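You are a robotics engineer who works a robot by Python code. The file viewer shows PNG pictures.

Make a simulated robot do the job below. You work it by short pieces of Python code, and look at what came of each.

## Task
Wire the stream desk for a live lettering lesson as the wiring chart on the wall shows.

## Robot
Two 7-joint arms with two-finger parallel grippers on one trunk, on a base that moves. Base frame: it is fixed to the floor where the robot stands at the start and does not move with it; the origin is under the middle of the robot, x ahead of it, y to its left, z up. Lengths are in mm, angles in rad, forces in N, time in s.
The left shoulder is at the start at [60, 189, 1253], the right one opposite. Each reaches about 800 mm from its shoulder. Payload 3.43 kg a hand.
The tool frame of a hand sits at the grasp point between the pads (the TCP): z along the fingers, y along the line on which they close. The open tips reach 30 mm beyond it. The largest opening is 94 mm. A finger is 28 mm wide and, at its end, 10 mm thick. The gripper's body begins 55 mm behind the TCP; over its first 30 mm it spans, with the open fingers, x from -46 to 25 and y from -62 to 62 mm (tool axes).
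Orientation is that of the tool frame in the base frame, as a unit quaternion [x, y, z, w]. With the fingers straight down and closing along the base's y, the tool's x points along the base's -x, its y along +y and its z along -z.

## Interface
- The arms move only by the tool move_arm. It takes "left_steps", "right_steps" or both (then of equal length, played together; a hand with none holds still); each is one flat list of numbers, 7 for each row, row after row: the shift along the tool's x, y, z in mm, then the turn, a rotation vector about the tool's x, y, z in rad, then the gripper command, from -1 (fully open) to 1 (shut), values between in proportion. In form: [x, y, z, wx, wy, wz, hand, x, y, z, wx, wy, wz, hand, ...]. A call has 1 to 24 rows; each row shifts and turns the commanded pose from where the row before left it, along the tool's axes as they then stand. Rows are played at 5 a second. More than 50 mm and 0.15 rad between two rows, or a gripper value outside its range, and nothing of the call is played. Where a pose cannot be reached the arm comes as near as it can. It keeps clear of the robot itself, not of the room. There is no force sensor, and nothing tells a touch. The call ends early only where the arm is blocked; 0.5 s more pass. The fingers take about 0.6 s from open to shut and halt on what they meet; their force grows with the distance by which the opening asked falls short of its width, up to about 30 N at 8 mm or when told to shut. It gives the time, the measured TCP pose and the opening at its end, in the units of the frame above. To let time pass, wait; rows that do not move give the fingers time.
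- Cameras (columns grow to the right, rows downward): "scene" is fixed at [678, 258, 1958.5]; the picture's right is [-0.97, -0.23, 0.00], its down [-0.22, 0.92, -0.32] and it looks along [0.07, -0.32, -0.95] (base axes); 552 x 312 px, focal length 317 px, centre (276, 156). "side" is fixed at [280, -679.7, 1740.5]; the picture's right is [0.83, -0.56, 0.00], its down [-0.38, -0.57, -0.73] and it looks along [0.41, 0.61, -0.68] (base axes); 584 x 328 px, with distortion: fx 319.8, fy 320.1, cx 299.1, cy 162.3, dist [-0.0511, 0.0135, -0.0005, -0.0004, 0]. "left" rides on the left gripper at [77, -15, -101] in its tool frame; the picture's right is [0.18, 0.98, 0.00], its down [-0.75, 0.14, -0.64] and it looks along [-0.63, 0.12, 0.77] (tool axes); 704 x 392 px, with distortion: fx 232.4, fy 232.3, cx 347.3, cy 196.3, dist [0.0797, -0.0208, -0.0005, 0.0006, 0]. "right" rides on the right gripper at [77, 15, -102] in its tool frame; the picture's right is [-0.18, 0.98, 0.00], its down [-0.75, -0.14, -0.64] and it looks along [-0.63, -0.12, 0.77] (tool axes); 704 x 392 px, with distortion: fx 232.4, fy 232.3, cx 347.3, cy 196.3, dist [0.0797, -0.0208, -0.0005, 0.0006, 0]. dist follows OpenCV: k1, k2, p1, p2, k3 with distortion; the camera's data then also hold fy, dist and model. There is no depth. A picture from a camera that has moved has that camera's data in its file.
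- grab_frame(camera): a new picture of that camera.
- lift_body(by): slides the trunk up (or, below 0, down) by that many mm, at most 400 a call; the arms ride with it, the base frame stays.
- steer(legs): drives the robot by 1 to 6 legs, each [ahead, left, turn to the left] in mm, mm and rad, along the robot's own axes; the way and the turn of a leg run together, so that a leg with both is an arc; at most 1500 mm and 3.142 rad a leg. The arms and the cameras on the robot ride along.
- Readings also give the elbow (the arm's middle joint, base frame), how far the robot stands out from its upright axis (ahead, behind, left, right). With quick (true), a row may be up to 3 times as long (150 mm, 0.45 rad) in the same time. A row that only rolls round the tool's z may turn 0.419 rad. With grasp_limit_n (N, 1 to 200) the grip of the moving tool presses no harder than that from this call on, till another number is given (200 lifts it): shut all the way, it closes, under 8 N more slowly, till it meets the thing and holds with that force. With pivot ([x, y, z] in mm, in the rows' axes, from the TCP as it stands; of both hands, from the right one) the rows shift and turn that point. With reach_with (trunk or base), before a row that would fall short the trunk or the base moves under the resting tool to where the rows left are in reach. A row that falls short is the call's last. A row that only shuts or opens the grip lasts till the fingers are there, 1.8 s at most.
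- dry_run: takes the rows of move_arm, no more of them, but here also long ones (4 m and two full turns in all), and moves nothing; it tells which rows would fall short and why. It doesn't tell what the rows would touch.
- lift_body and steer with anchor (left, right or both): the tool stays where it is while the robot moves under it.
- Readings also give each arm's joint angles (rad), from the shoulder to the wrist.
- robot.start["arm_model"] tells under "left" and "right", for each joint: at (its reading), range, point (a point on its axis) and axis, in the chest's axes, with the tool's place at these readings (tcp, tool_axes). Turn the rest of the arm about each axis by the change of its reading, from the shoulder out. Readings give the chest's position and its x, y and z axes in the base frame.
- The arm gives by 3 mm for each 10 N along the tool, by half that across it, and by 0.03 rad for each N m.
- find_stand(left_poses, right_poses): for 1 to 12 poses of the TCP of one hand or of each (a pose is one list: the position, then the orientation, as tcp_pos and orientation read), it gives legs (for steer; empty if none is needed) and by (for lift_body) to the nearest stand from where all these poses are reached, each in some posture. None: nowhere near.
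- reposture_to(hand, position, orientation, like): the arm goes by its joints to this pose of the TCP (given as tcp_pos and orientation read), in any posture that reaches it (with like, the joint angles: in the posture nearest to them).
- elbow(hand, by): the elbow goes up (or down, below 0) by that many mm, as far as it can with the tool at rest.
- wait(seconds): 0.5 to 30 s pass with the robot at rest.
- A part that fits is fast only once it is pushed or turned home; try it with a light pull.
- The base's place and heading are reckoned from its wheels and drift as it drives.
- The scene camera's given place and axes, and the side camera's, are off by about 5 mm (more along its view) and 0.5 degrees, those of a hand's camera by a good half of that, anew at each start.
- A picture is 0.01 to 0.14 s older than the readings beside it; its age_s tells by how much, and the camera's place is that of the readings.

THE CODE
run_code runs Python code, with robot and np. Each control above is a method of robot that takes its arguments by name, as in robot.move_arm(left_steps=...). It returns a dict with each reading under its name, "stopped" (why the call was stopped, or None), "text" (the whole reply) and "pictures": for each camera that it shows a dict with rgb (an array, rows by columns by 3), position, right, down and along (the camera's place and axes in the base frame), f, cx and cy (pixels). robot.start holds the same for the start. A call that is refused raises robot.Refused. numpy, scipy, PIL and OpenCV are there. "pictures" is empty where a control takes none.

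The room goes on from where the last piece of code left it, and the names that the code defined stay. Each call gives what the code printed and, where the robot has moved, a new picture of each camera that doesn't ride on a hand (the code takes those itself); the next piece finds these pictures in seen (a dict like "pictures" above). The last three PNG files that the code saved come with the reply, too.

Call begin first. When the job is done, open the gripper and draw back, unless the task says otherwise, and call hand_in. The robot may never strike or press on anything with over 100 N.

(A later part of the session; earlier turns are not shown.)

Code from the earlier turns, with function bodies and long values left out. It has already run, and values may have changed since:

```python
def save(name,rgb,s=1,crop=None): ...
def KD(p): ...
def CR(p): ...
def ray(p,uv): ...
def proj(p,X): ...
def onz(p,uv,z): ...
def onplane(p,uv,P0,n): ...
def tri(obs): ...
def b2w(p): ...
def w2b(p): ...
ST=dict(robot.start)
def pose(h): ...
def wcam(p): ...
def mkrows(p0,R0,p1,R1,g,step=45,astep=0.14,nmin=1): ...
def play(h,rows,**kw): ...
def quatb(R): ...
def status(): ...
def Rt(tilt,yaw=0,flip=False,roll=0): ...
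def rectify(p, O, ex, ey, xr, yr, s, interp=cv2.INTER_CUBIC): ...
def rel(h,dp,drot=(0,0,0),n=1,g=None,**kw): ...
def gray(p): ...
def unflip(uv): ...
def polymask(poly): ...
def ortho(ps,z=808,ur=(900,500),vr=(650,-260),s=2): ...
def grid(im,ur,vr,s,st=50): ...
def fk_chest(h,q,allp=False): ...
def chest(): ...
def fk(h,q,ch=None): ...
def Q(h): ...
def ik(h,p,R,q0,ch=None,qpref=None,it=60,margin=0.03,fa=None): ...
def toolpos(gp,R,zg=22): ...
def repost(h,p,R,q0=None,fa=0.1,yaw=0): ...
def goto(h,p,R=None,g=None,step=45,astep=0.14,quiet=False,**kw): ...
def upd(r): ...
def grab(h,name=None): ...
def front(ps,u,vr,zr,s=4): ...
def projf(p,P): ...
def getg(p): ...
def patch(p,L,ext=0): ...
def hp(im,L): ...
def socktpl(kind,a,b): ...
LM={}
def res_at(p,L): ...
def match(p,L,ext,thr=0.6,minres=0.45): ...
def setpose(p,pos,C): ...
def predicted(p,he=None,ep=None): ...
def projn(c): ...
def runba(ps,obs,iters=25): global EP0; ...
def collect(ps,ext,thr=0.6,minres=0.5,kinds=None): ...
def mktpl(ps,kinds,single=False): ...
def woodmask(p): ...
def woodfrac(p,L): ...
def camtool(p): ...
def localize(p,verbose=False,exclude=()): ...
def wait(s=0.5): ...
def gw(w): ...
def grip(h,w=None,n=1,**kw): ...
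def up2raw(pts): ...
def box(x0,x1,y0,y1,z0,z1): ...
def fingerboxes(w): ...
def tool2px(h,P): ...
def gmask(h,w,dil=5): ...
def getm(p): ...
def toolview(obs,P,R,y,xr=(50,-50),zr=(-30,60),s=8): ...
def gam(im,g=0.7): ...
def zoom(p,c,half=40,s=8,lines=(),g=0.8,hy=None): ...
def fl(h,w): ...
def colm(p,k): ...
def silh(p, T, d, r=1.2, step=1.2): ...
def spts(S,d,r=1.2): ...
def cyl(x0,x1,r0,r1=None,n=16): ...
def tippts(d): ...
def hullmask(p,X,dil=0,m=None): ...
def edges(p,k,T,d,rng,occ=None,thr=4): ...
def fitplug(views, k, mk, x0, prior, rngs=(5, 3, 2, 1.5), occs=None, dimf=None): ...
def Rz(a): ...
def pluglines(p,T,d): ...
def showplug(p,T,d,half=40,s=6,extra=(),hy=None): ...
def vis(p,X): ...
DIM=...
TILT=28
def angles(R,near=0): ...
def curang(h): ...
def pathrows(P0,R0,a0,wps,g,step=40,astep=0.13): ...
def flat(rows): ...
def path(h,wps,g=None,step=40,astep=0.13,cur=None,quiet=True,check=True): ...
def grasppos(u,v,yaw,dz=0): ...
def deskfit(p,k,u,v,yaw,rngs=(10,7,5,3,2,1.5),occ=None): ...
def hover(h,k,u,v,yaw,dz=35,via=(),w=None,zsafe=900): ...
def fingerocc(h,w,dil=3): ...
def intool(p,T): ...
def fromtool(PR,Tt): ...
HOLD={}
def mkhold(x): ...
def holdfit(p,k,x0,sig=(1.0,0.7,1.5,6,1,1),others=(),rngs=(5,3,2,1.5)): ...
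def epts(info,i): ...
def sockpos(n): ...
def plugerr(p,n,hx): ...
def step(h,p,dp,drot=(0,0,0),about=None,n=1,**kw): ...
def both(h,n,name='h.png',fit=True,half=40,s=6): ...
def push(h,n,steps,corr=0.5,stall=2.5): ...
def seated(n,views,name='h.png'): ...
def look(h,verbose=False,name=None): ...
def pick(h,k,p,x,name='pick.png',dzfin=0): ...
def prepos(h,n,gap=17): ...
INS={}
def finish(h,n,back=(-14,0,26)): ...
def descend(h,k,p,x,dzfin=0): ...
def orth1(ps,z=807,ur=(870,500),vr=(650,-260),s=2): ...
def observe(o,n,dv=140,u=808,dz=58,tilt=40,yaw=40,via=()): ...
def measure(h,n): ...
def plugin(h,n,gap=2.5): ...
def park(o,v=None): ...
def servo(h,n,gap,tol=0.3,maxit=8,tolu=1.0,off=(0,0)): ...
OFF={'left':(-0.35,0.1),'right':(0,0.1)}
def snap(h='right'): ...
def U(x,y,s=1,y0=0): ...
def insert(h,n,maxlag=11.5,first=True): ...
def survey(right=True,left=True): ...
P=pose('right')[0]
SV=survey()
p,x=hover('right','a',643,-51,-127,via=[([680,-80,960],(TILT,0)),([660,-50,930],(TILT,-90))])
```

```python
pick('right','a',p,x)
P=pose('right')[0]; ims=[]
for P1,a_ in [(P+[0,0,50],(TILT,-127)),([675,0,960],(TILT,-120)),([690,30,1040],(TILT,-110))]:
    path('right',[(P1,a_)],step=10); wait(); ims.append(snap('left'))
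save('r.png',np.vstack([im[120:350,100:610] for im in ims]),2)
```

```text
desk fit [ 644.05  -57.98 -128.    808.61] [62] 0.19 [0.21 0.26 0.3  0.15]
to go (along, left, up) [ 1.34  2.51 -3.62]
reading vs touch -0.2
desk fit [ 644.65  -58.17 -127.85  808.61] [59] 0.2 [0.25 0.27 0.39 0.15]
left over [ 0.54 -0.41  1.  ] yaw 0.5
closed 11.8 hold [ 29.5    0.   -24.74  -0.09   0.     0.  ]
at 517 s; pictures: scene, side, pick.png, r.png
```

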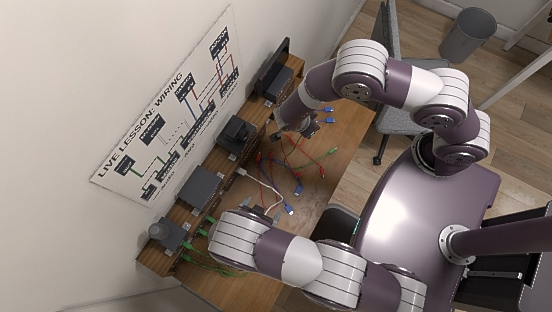

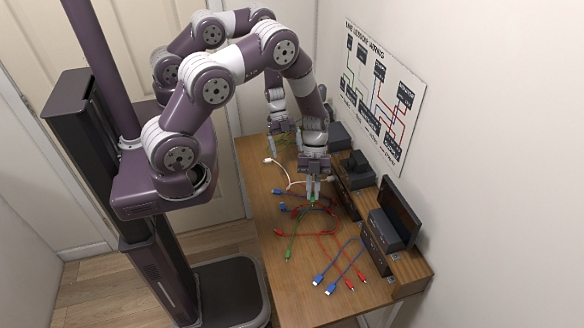

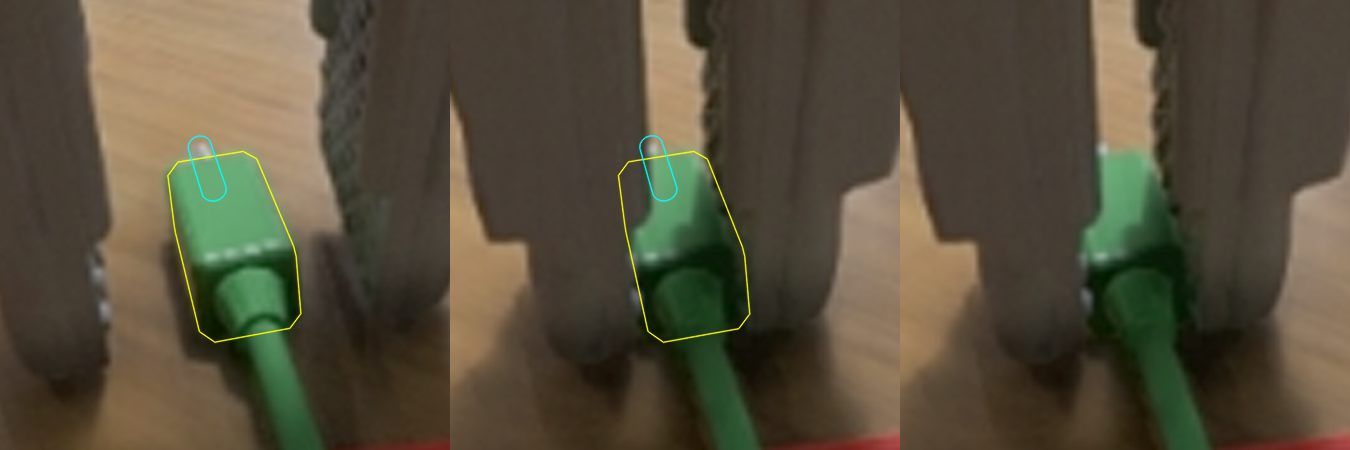

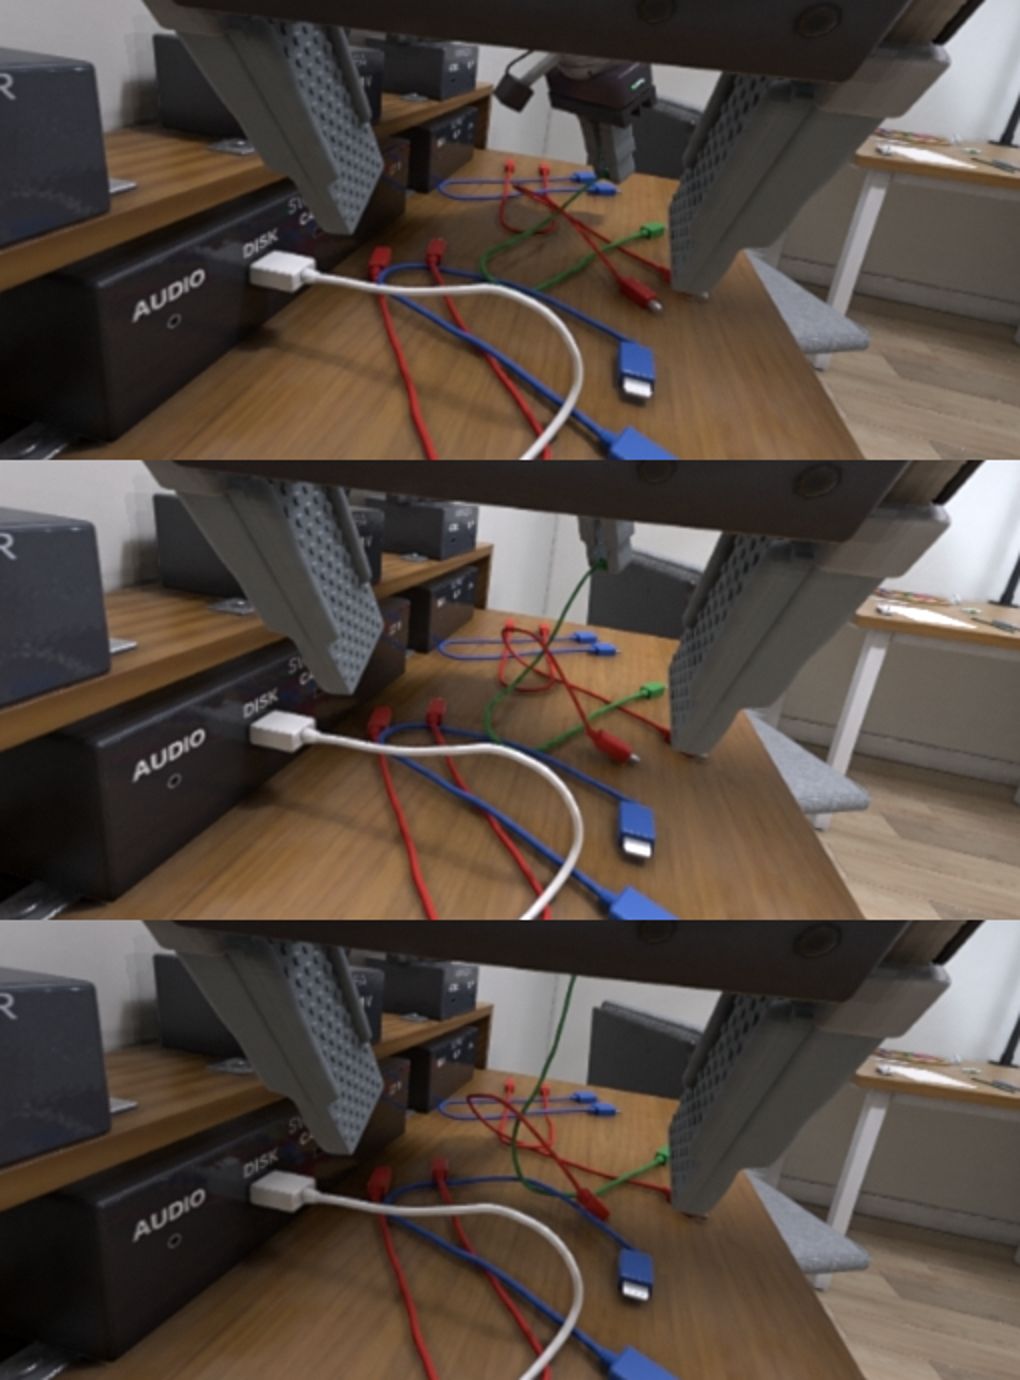

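```python
path('left',[([740,270,930],(40,-110))]); wait(); a=look('left')
path('left',[([600,250,930],(40,-65))]); wait(); b=look('left')
save('r.png',np.vstack([a['rgb'][::-1,::-1][110:],b['rgb'][::-1,::-1][110:]]),2.2)
```

```text
at 522 s; pictures: scene, side, r.png
```

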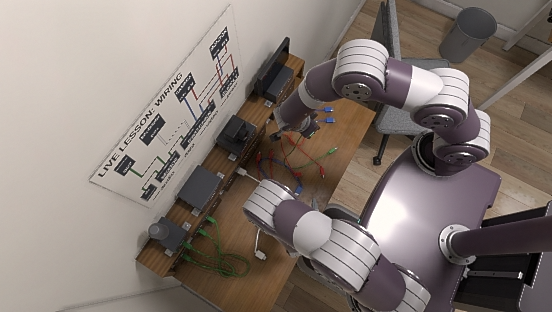

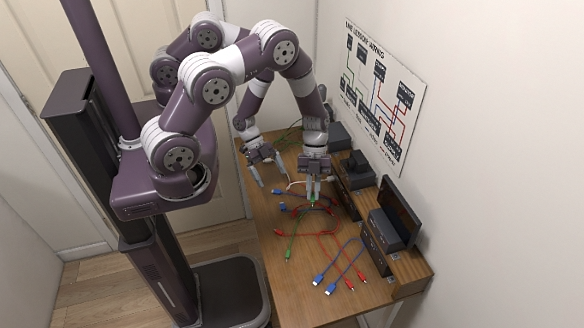

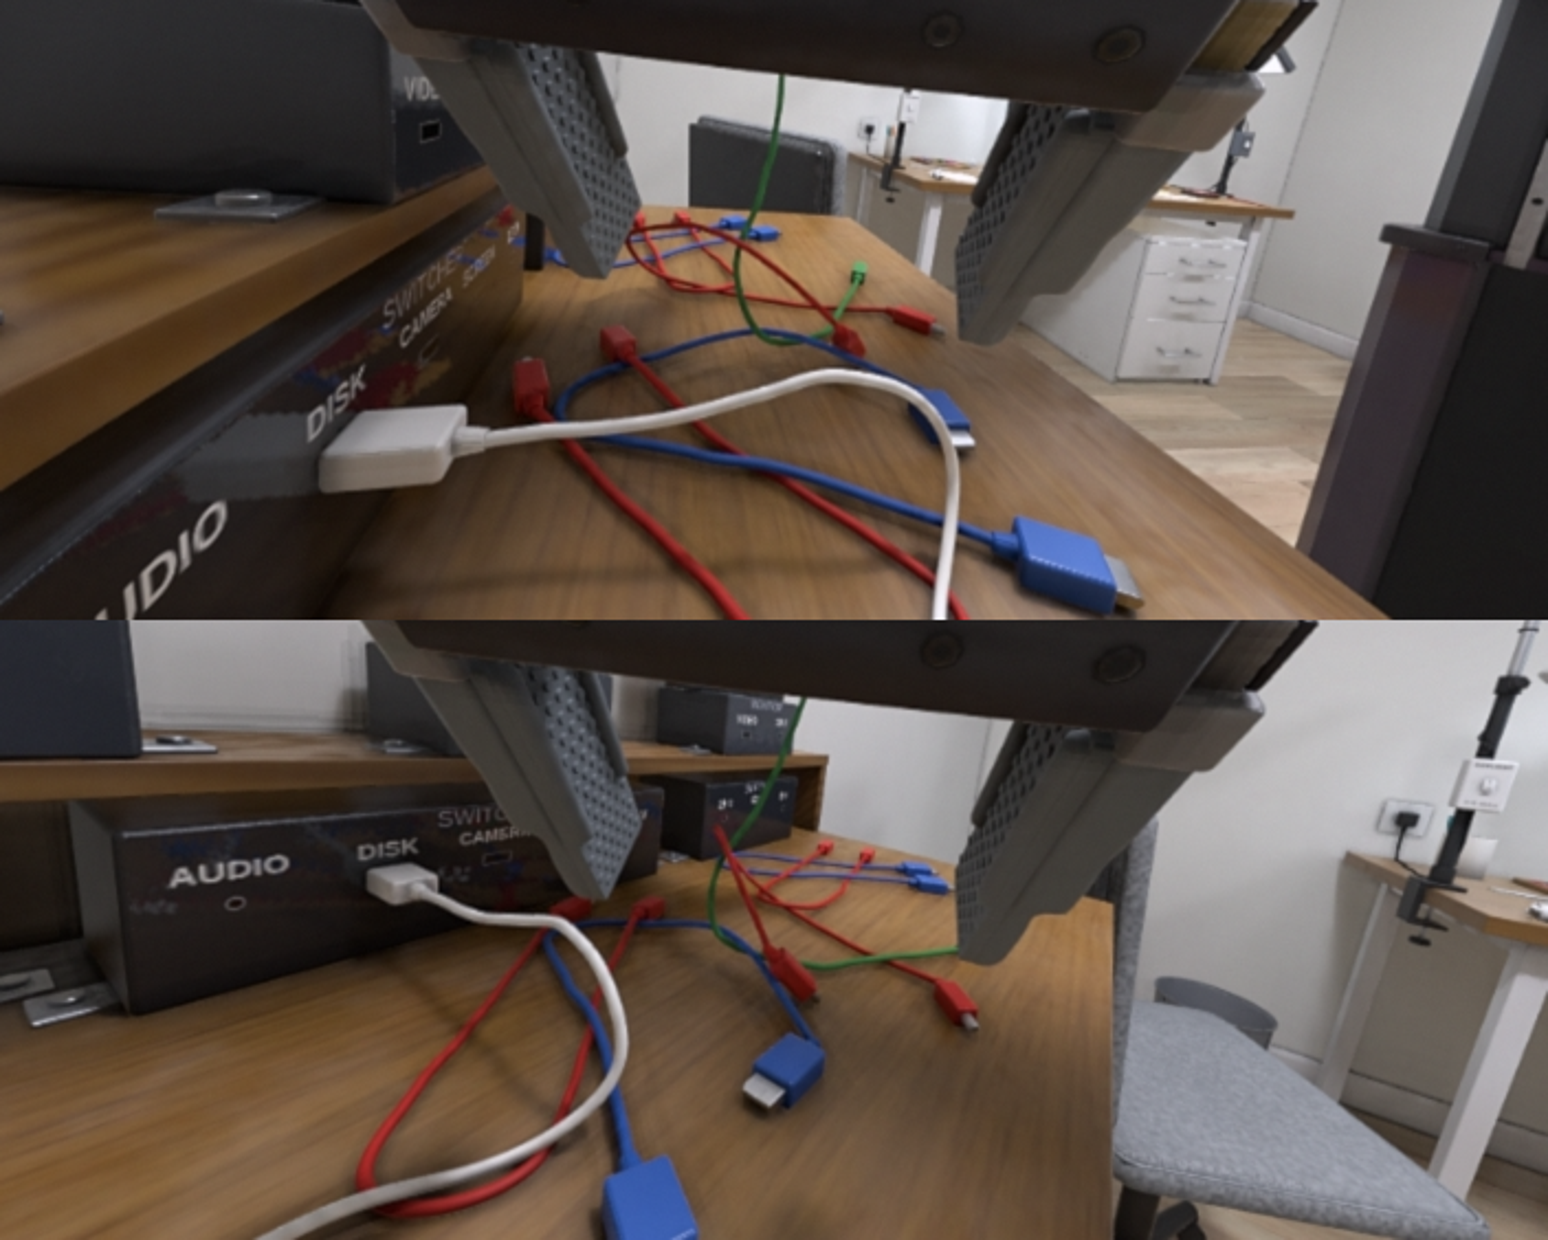

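```python
ims=[]
for P1,a_ in [([690,50,1110],(35,-100)),([680,55,1170],(45,-85)),([670,50,1220],(55,-70))]:
    path('right',[(P1,a_)],step=8,astep=0.05,quiet=False); wait(1); ims.append(snap('left'))
save('r.png',np.vstack([im[130:330,200:560] for im in ims]),2.5)
```

```text
right [ 689.59   50.08 1111.9 ] [  34.82 -100.06   -0.15] w 11.7 q [-0.41  0.62  0.34  1.73  2.51 -0.93 -0.47] t 524.2
right [ 680.53   55.04 1167.1 ] [ 45.22 -84.92   0.34] w 11.7 q [-0.55  0.49  0.34  1.84  2.33 -1.06 -0.47] t 527.3
right [ 669.15   49.87 1220.5 ] [ 54.87 -70.06  -0.12] w 11.7 q [-0.65  0.33  0.36  2.    2.12 -1.15 -0.47] t 530.1
at 531 s; pictures: scene, side, r.png
```

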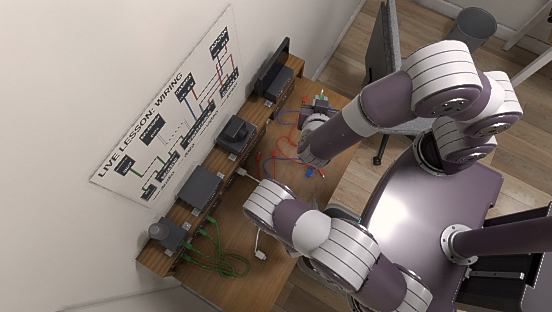

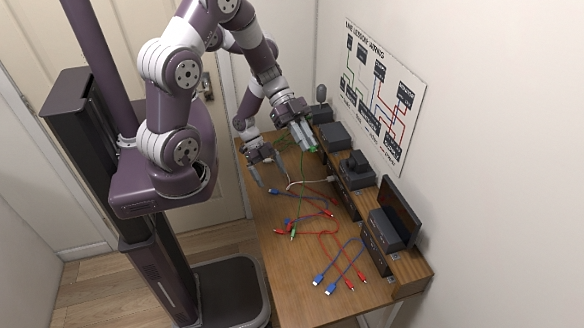

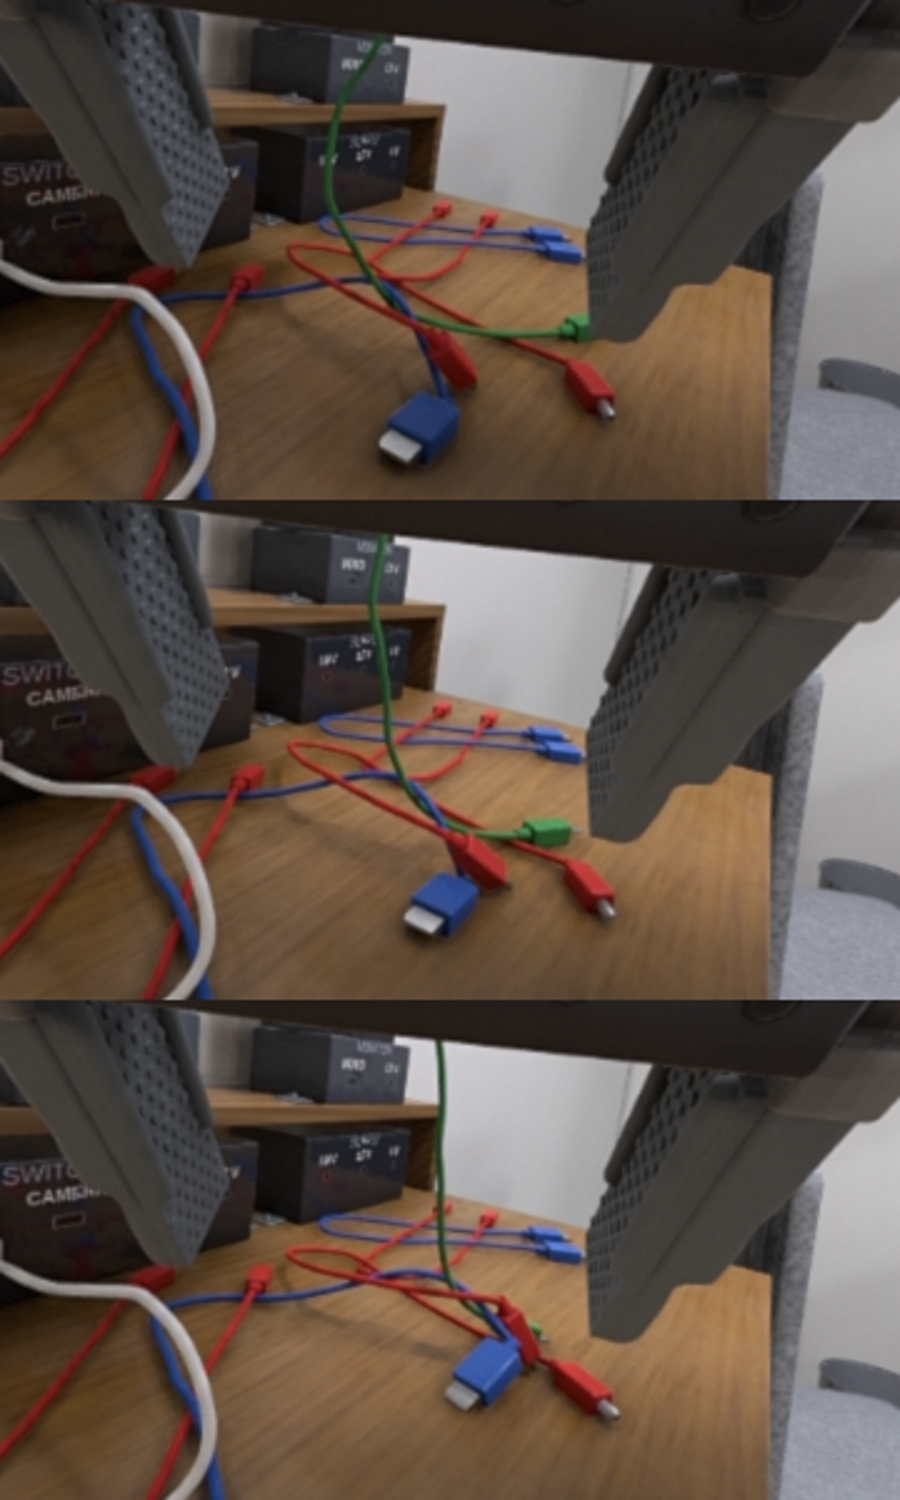

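```python
ims=[]
for P1,a_ in [([665,55,1260],(60,-60)),([665,60,1295],(65,-50)),([665,65,1330],(70,-40))]:
    path('right',[(P1,a_)],step=6,astep=0.05,quiet=False); wait(1); ims.append(snap('left'))
save('r.png',np.vstack([im[130:330,200:560] for im in ims]),2.5)
```

```text
right [ 666.39   52.05 1259.7 ] [ 59.95 -59.9   -0.01] w 11.7 q [-0.72  0.21  0.36  2.11  1.99 -1.2  -0.49] t 533.0
right [ 664.76   60.76 1293.7 ] [ 65.04 -49.57   0.21] w 11.7 q [-0.79  0.1   0.35  2.21  1.86 -1.23 -0.51] t 535.8
right [ 663.25   63.96 1331.8 ] [ 69.95 -40.25  -0.01] w 11.7 q [-0.83 -0.03  0.33  2.3   1.73 -1.26 -0.56] t 539.3
at 540 s; pictures: scene, side, r.png
```

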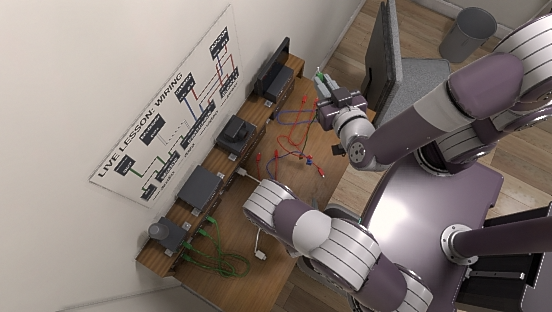

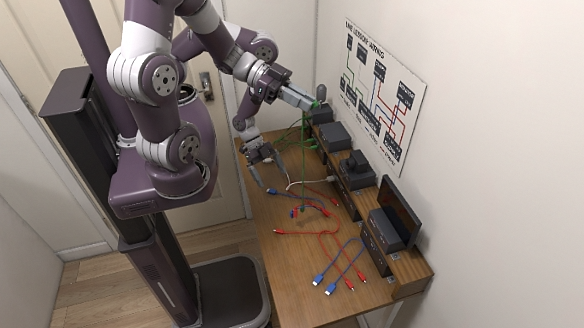

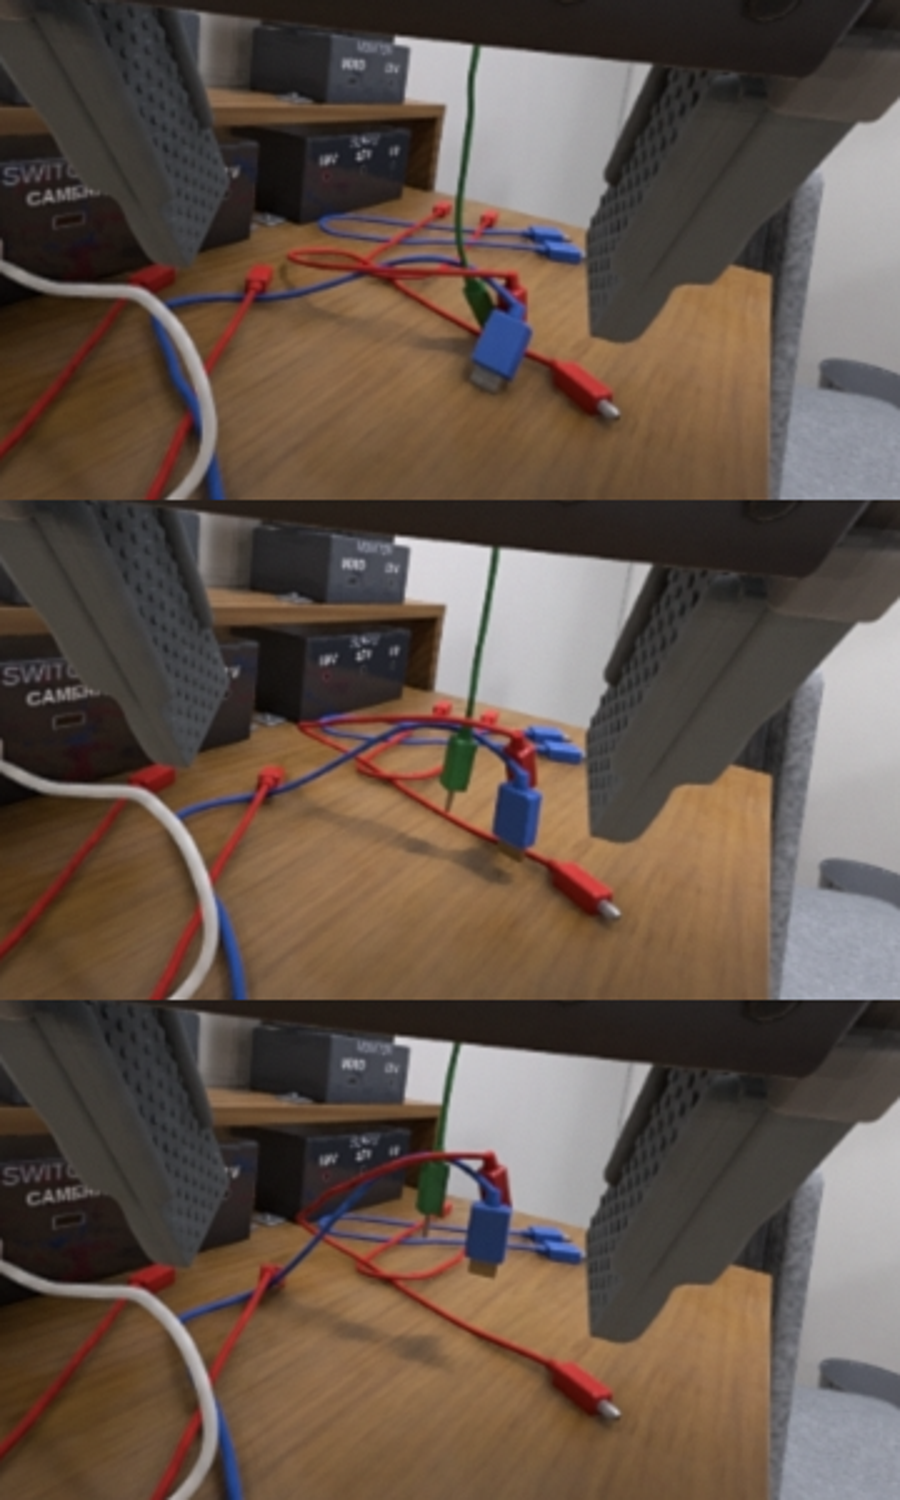

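```python
ims=[]
for P1,a_ in [([690,10,1320],(70,-40)),([700,-40,1320],(70,-30)),([690,130,1325],(70,-10))]:
    path('right',[(P1,a_)],step=15,astep=0.08,quiet=False); wait(1); ims.append(snap('left'))
save('r.png',np.vstack([im[130:330,200:560] for im in ims]),2.5)
```

```text
right [ 693.59   10.82 1320.3 ] [ 69.93 -39.77  -0.03] w 11.7 q [-0.58 -0.05  0.38  2.34  1.48 -1.13 -0.5 ] t 541.9
right [ 697.81  -40.71 1320.9 ] [ 70.18 -30.35   0.19] w 11.7 q [-0.27 -0.21  0.44  2.47  0.98 -0.94 -0.39] t 544.5
right [ 689.34  129.92 1324.1 ] [69.94 -9.73 -0.17] w 11.7 q [-0.81 -0.12  0.4   2.38  1.21 -1.   -0.48] t 548.4
at 550 s; pictures: scene, side, r.png
```

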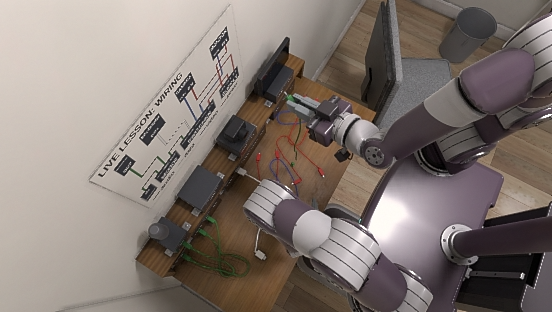

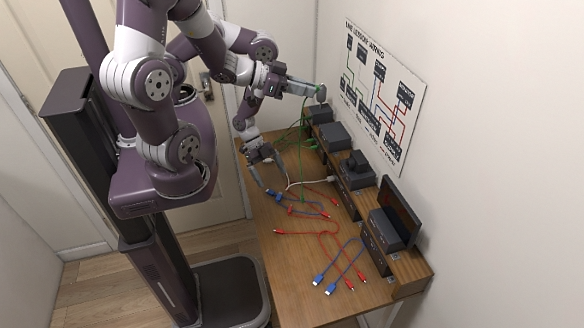

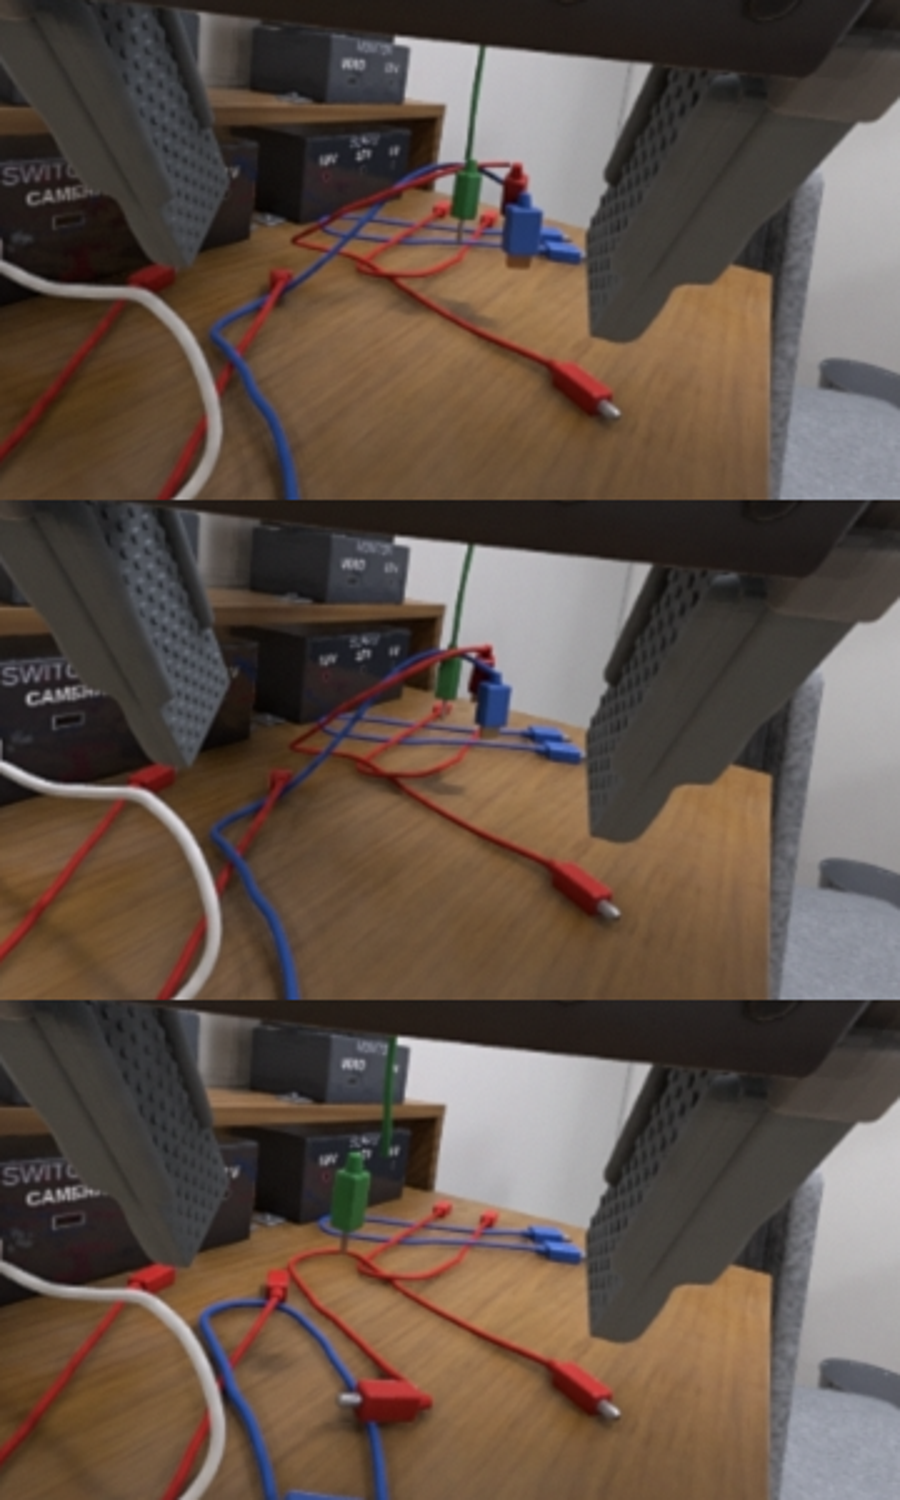

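```python
ims=[]
for i in range(3):
    wait(4); ims.append(snap('left'))
save('r.png',np.vstack([im[130:330,200:560] for im in ims]),2.5)
```

```text
at 565 s; pictures: scene, side, r.png
```

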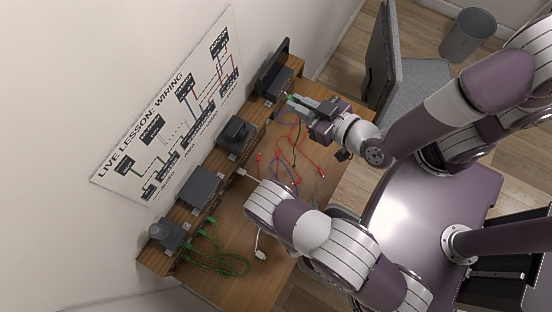

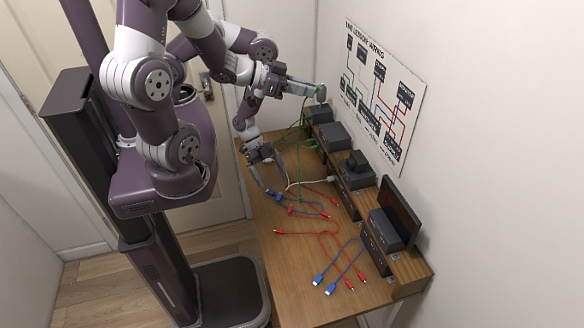

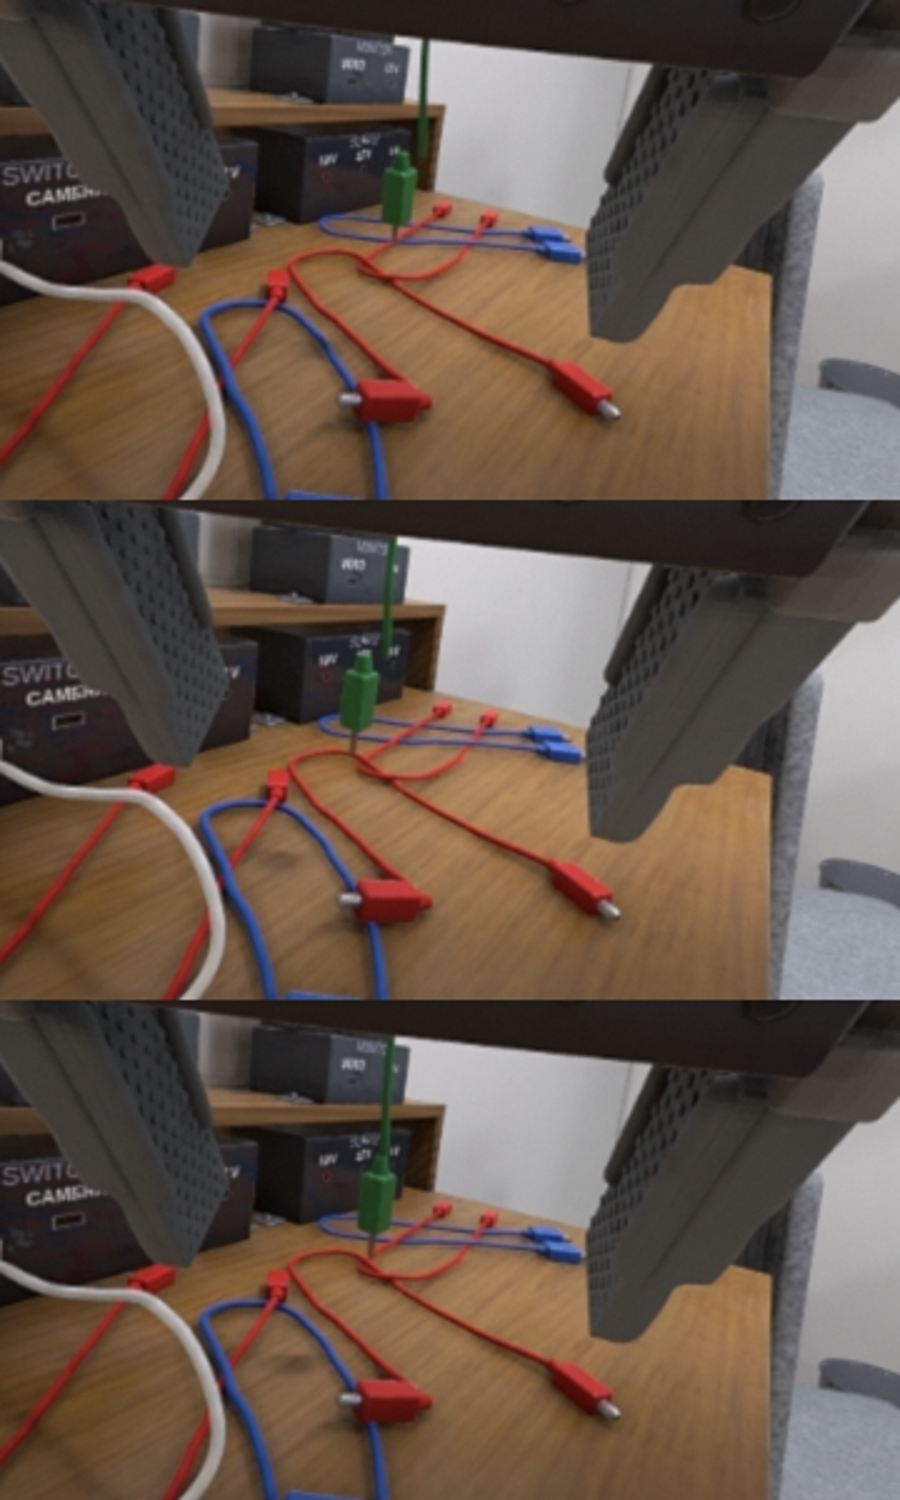

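```python
path('left',[([640,420,980],(40,-65)),([730,560,1000],(35,-60))],quiet=False)
path('right',[([690,200,1340],(70,30)),([620,310,1330],(55,80)),([575,355,1320],(50,85))],step=12,astep=0.06,quiet=False); wait(3)
ims=[snap('left')]
path('right',[([575,355,1265],(50,85)),([595,358,1225],(48,80)),([650,365,1150],(45,65))],step=8,astep=0.06,quiet=False); wait(); ims.append(snap('left'))
save('r.png',np.vstack([im[110:] for im in ims]),2)
```

```text
left [733.6  560.71 998.5 ] [ 34.91 -60.16  -0.27] w 93.9 q [ 0.7   1.1   0.12  1.57 -2.16 -0.74  0.52] t 568.2
right [ 575.47  353.86 1318.  ] [50.23 85.15 -0.08] w 11.7 q [-0.72  0.07  0.12  2.22 -1.58 -0.56  1.04] t 576.3
right [ 651.45  364.64 1152.5 ] [45.13 65.19  0.09] w 11.7 q [-0.75  0.36  0.55  1.89 -0.61 -0.48  0.28] t 585.8
at 586 s; pictures: scene, side, r.png
```

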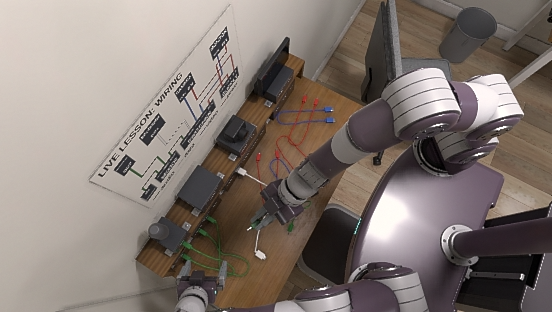

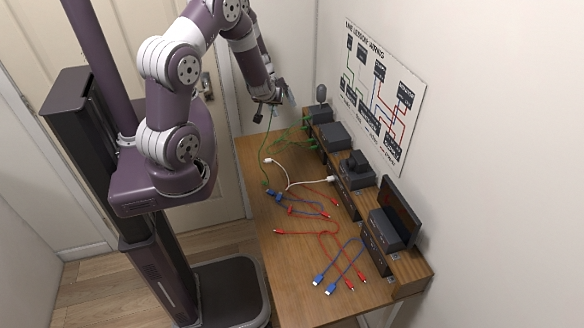

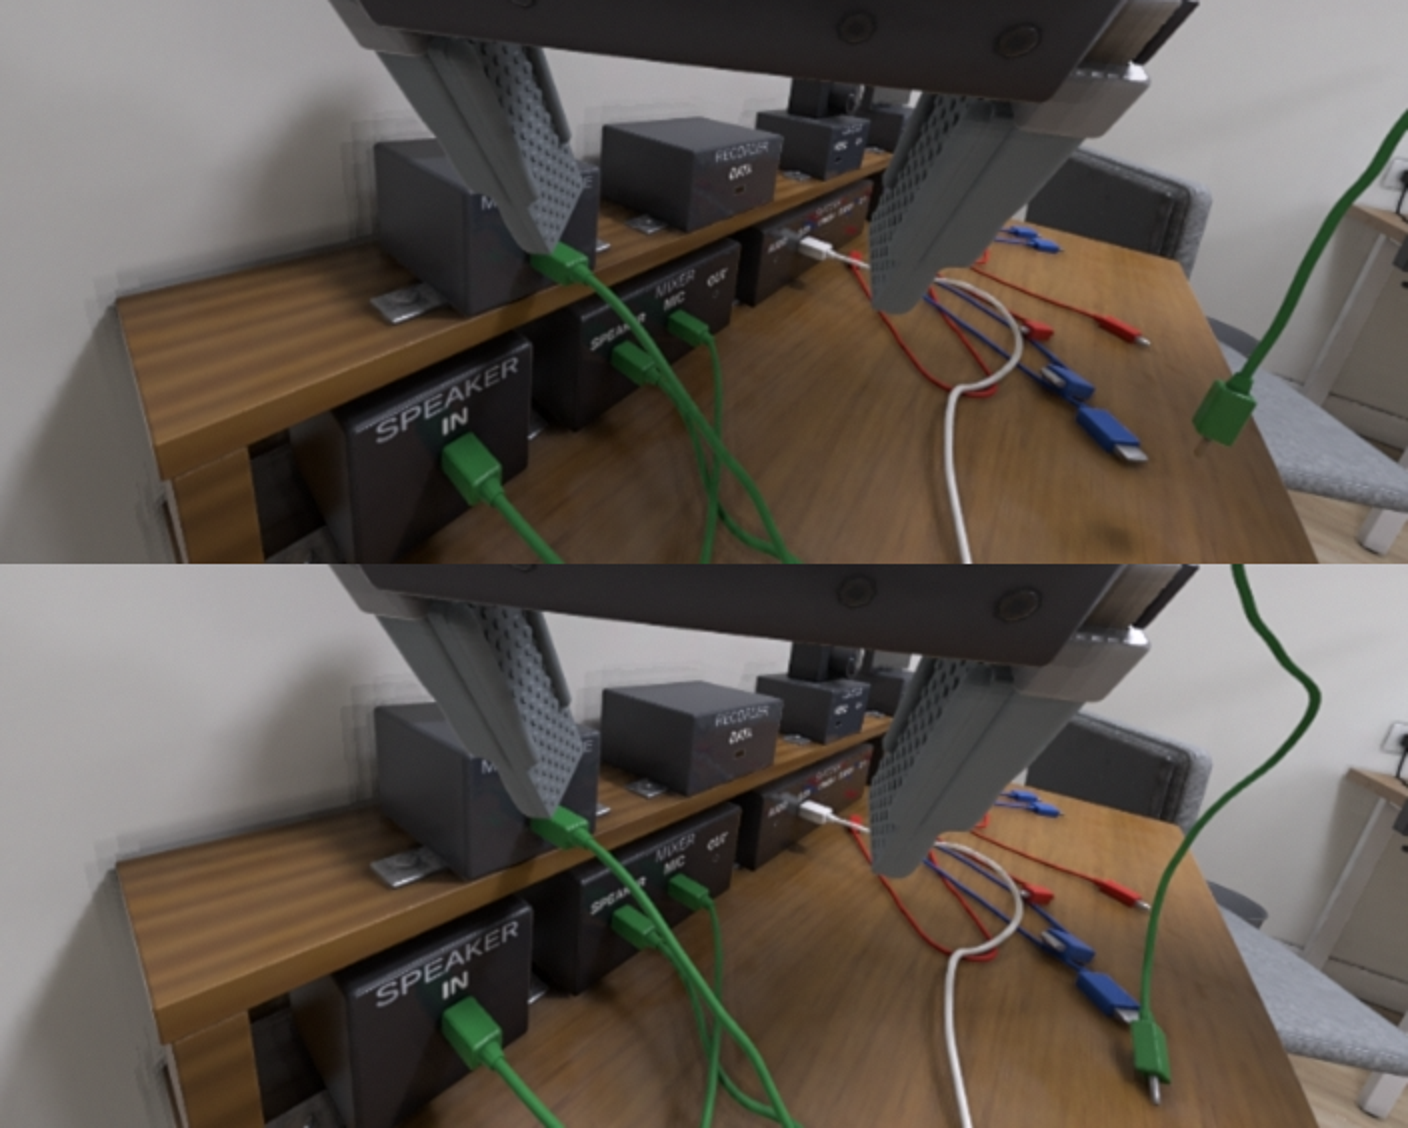

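```python
ims=[]
path('right',[([765,350,1080],(45,40))],step=12,astep=0.08,quiet=False); ims.append(snap('left'))
path('right',[([785,300,960],(38,10)),(prepos('right','SW_AUD')+[0,0,20],(TILT,0)),(prepos('right','SW_AUD'),(TILT,0))],step=12,astep=0.08,quiet=False); ims.append(snap('left'))
save('s.png',np.hstack([im[110:] for im in ims]),1.3)
path('left',[([700,480,1010],(40,-50))],g=1.)
observe('left','SW_AUD',dv=145,dz=66,u=800)
a,b=measure('right','SW_AUD')
```

```text
right [ 765.23  350.11 1080.7 ] [44.6  39.89 -0.01] w 11.7 q [-0.68  0.65  0.59  1.52 -0.01 -0.4   0.01] t 589.1
right [791.32 285.94 867.2 ] [28.09  0.13  0.09] w 11.7 q [-0.68  1.48  0.14  1.18  1.4  -0.3  -0.77] t 593.8
left [798.23 433.05 909.4 ] [ 39.73 -40.34  -0.25] w 0.0 q [ 0.36  1.24  0.35  1.45 -1.2  -0.65  0.16] t 596.5
hold fit [ 32.08   0.11 -25.39   1.48  -0.04  -0.1 ] [8, 16] 0.17 [0.29 0.25 0.2  0.98 0.5  0.49]
tip err (array([-14.59,  -0.29,  -1.06]), array([ 0.05, -1.64, -0.12])) loc 12 6
['MX_MIC_l', 'MX_OUT', 'MX_OUT_l', 'SW_CAM', 'SW_CAM_l', 'SW_SCR', 'SW_SCR_l', 'SW_12', 'SW_12_l', 'tMIXa', 'tMIXb', 'tSWb'] [0.08 0.08 0.24] [0.1  0.13 0.27]
at 597 s; pictures: scene, side, s.png, h.png, r.png
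```

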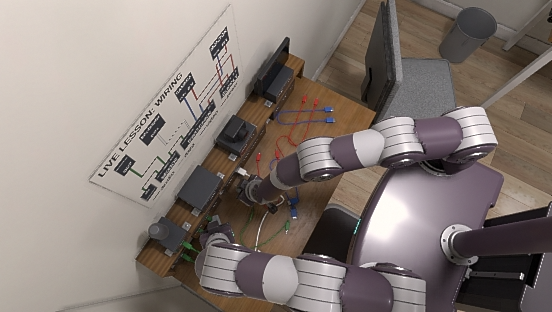

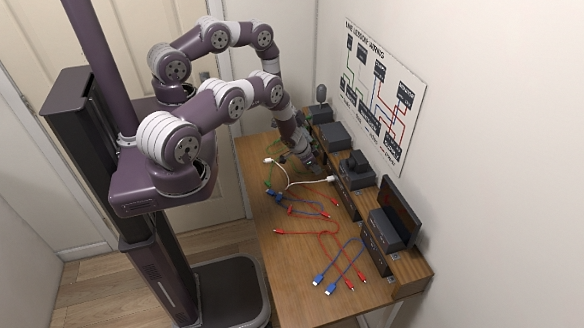

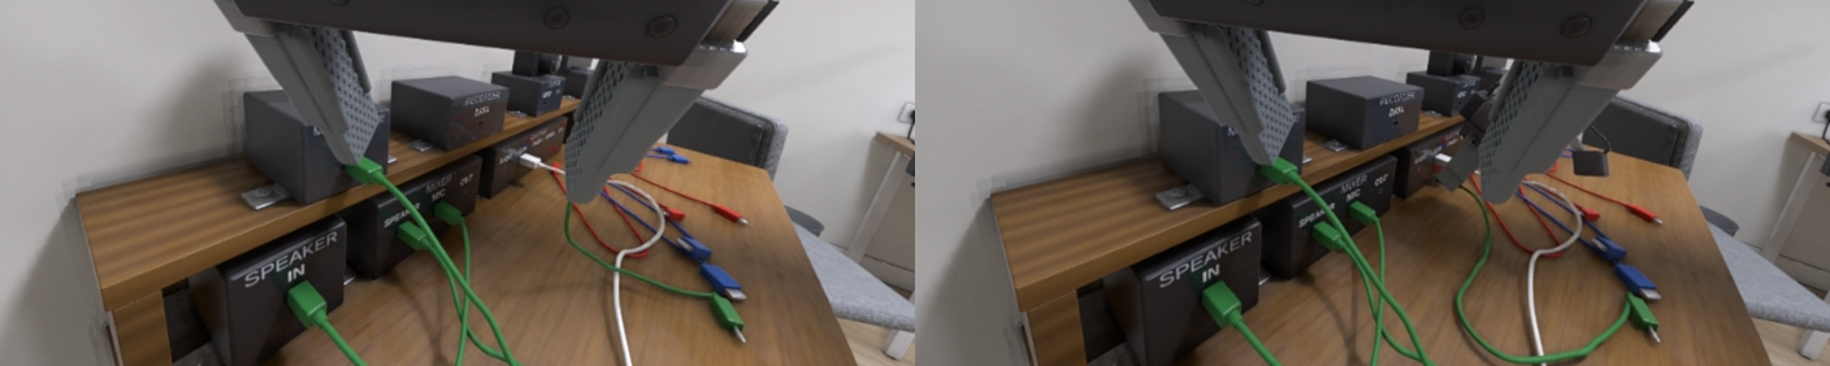

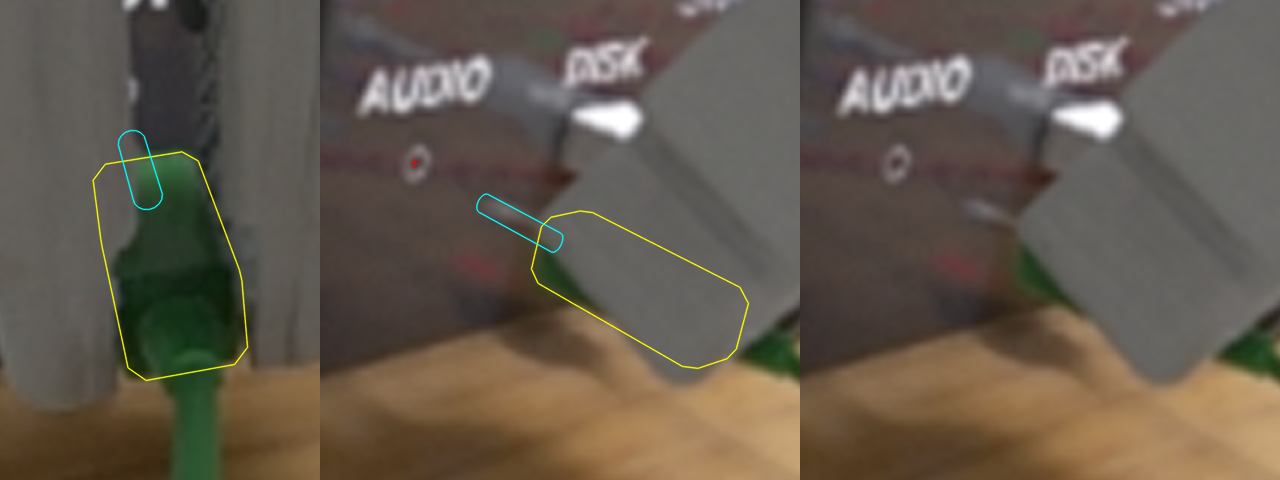

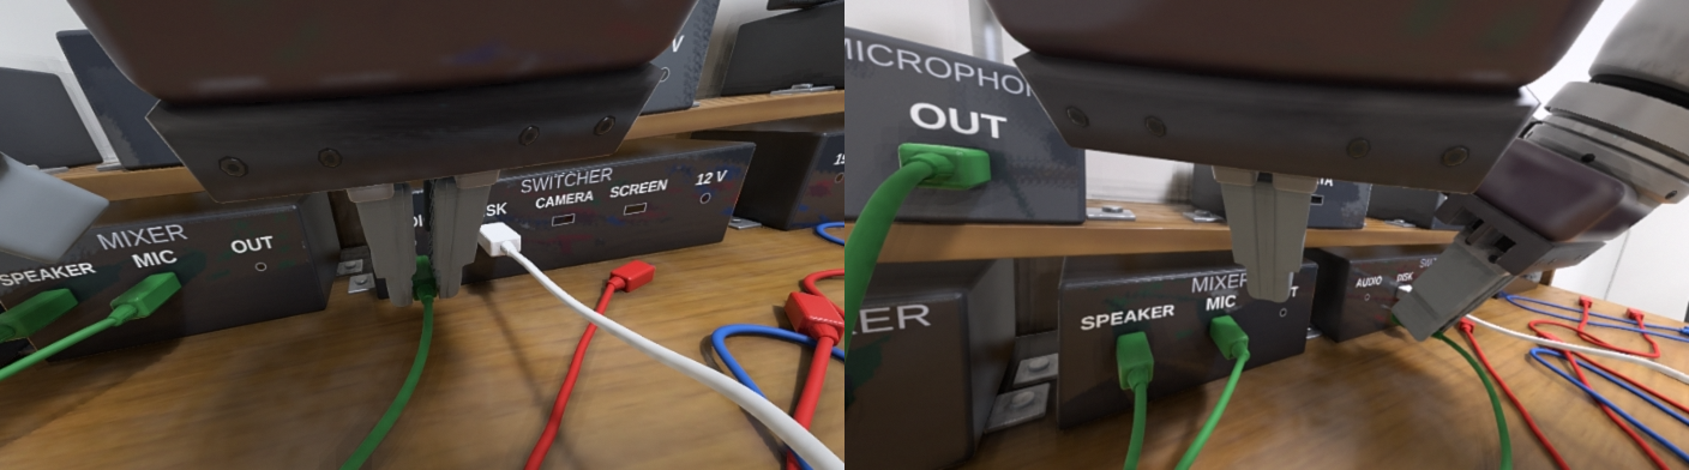

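```python
OFF['right']=(-0.4,0.15); HOLD['right'][3]=0.9
plugin('right','SW_AUD')
```

```text
servo 3 [-2.14 -0.4   0.13] rot [ 0.04 -0.08 -0.09] loc 14 sd [0.04 0.06 0.09]
 push lag -0.5 tip [ 0.84 -0.87  0.43] rot [ 0.05 -0.03 -0.07] loc 15 w 11.7
 push lag -0.1 tip [ 2.97 -0.84 -0.05] rot [ 0.01  0.03 -0.13] loc 15 w 11.7
 push lag 0.5 tip [ 4.86 -0.85 -0.1 ] rot [ 0.04  0.06 -0.1 ] loc 15 w 11.7
 push lag 0.1 tip [ 7.71 -0.85 -0.12] rot [ 0.06  0.11 -0.11] loc 15 w 11.7
 push lag 1.8 tip [ 8.52 -0.87 -0.09] rot [ 0.09  0.31 -0.03] loc 15 w 11.7
 push lag 2.8 tip [10.05 -0.85 -0.11] rot [ 0.02  0.54 -0.01] loc 15 w 11.7
 push lag 4.7 tip [10.67 -0.86 -0.13] rot [0.01 0.65 0.05] loc 15 w 11.7
 push lag 3.8 tip [14.01 -0.88 -0.2 ] rot [0.07 0.57 0.07] loc 15 w 11.7
 push lag 4.6 tip [14.75 -0.87 -0.26] rot [0.04 0.63 0.06] loc 15 w 11.7
 push lag 6.1 tip [14.75 -0.84 -0.26] rot [0.1  0.78 0.14] loc 15 w 11.7
 push lag 7.6 tip [14.76 -0.86 -0.28] rot [0.02 0.84 0.09] loc 15 w 11.7
home True
pull [14.79 -0.87 -0.15] [ 0.16 -0.12 -0.  ] moved 0.04
open (array([16.11, -1.01,  0.73]), array([-0.41, -0.02,  0.01]))
SW_AUD shoulder offset [-0.37  0.18  0.31] rot [0.65 0.19 0.64] [62, 50] 0.16 [0.18 0.09 0.14]
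at 616 s; pictures: scene, side, h.png
```

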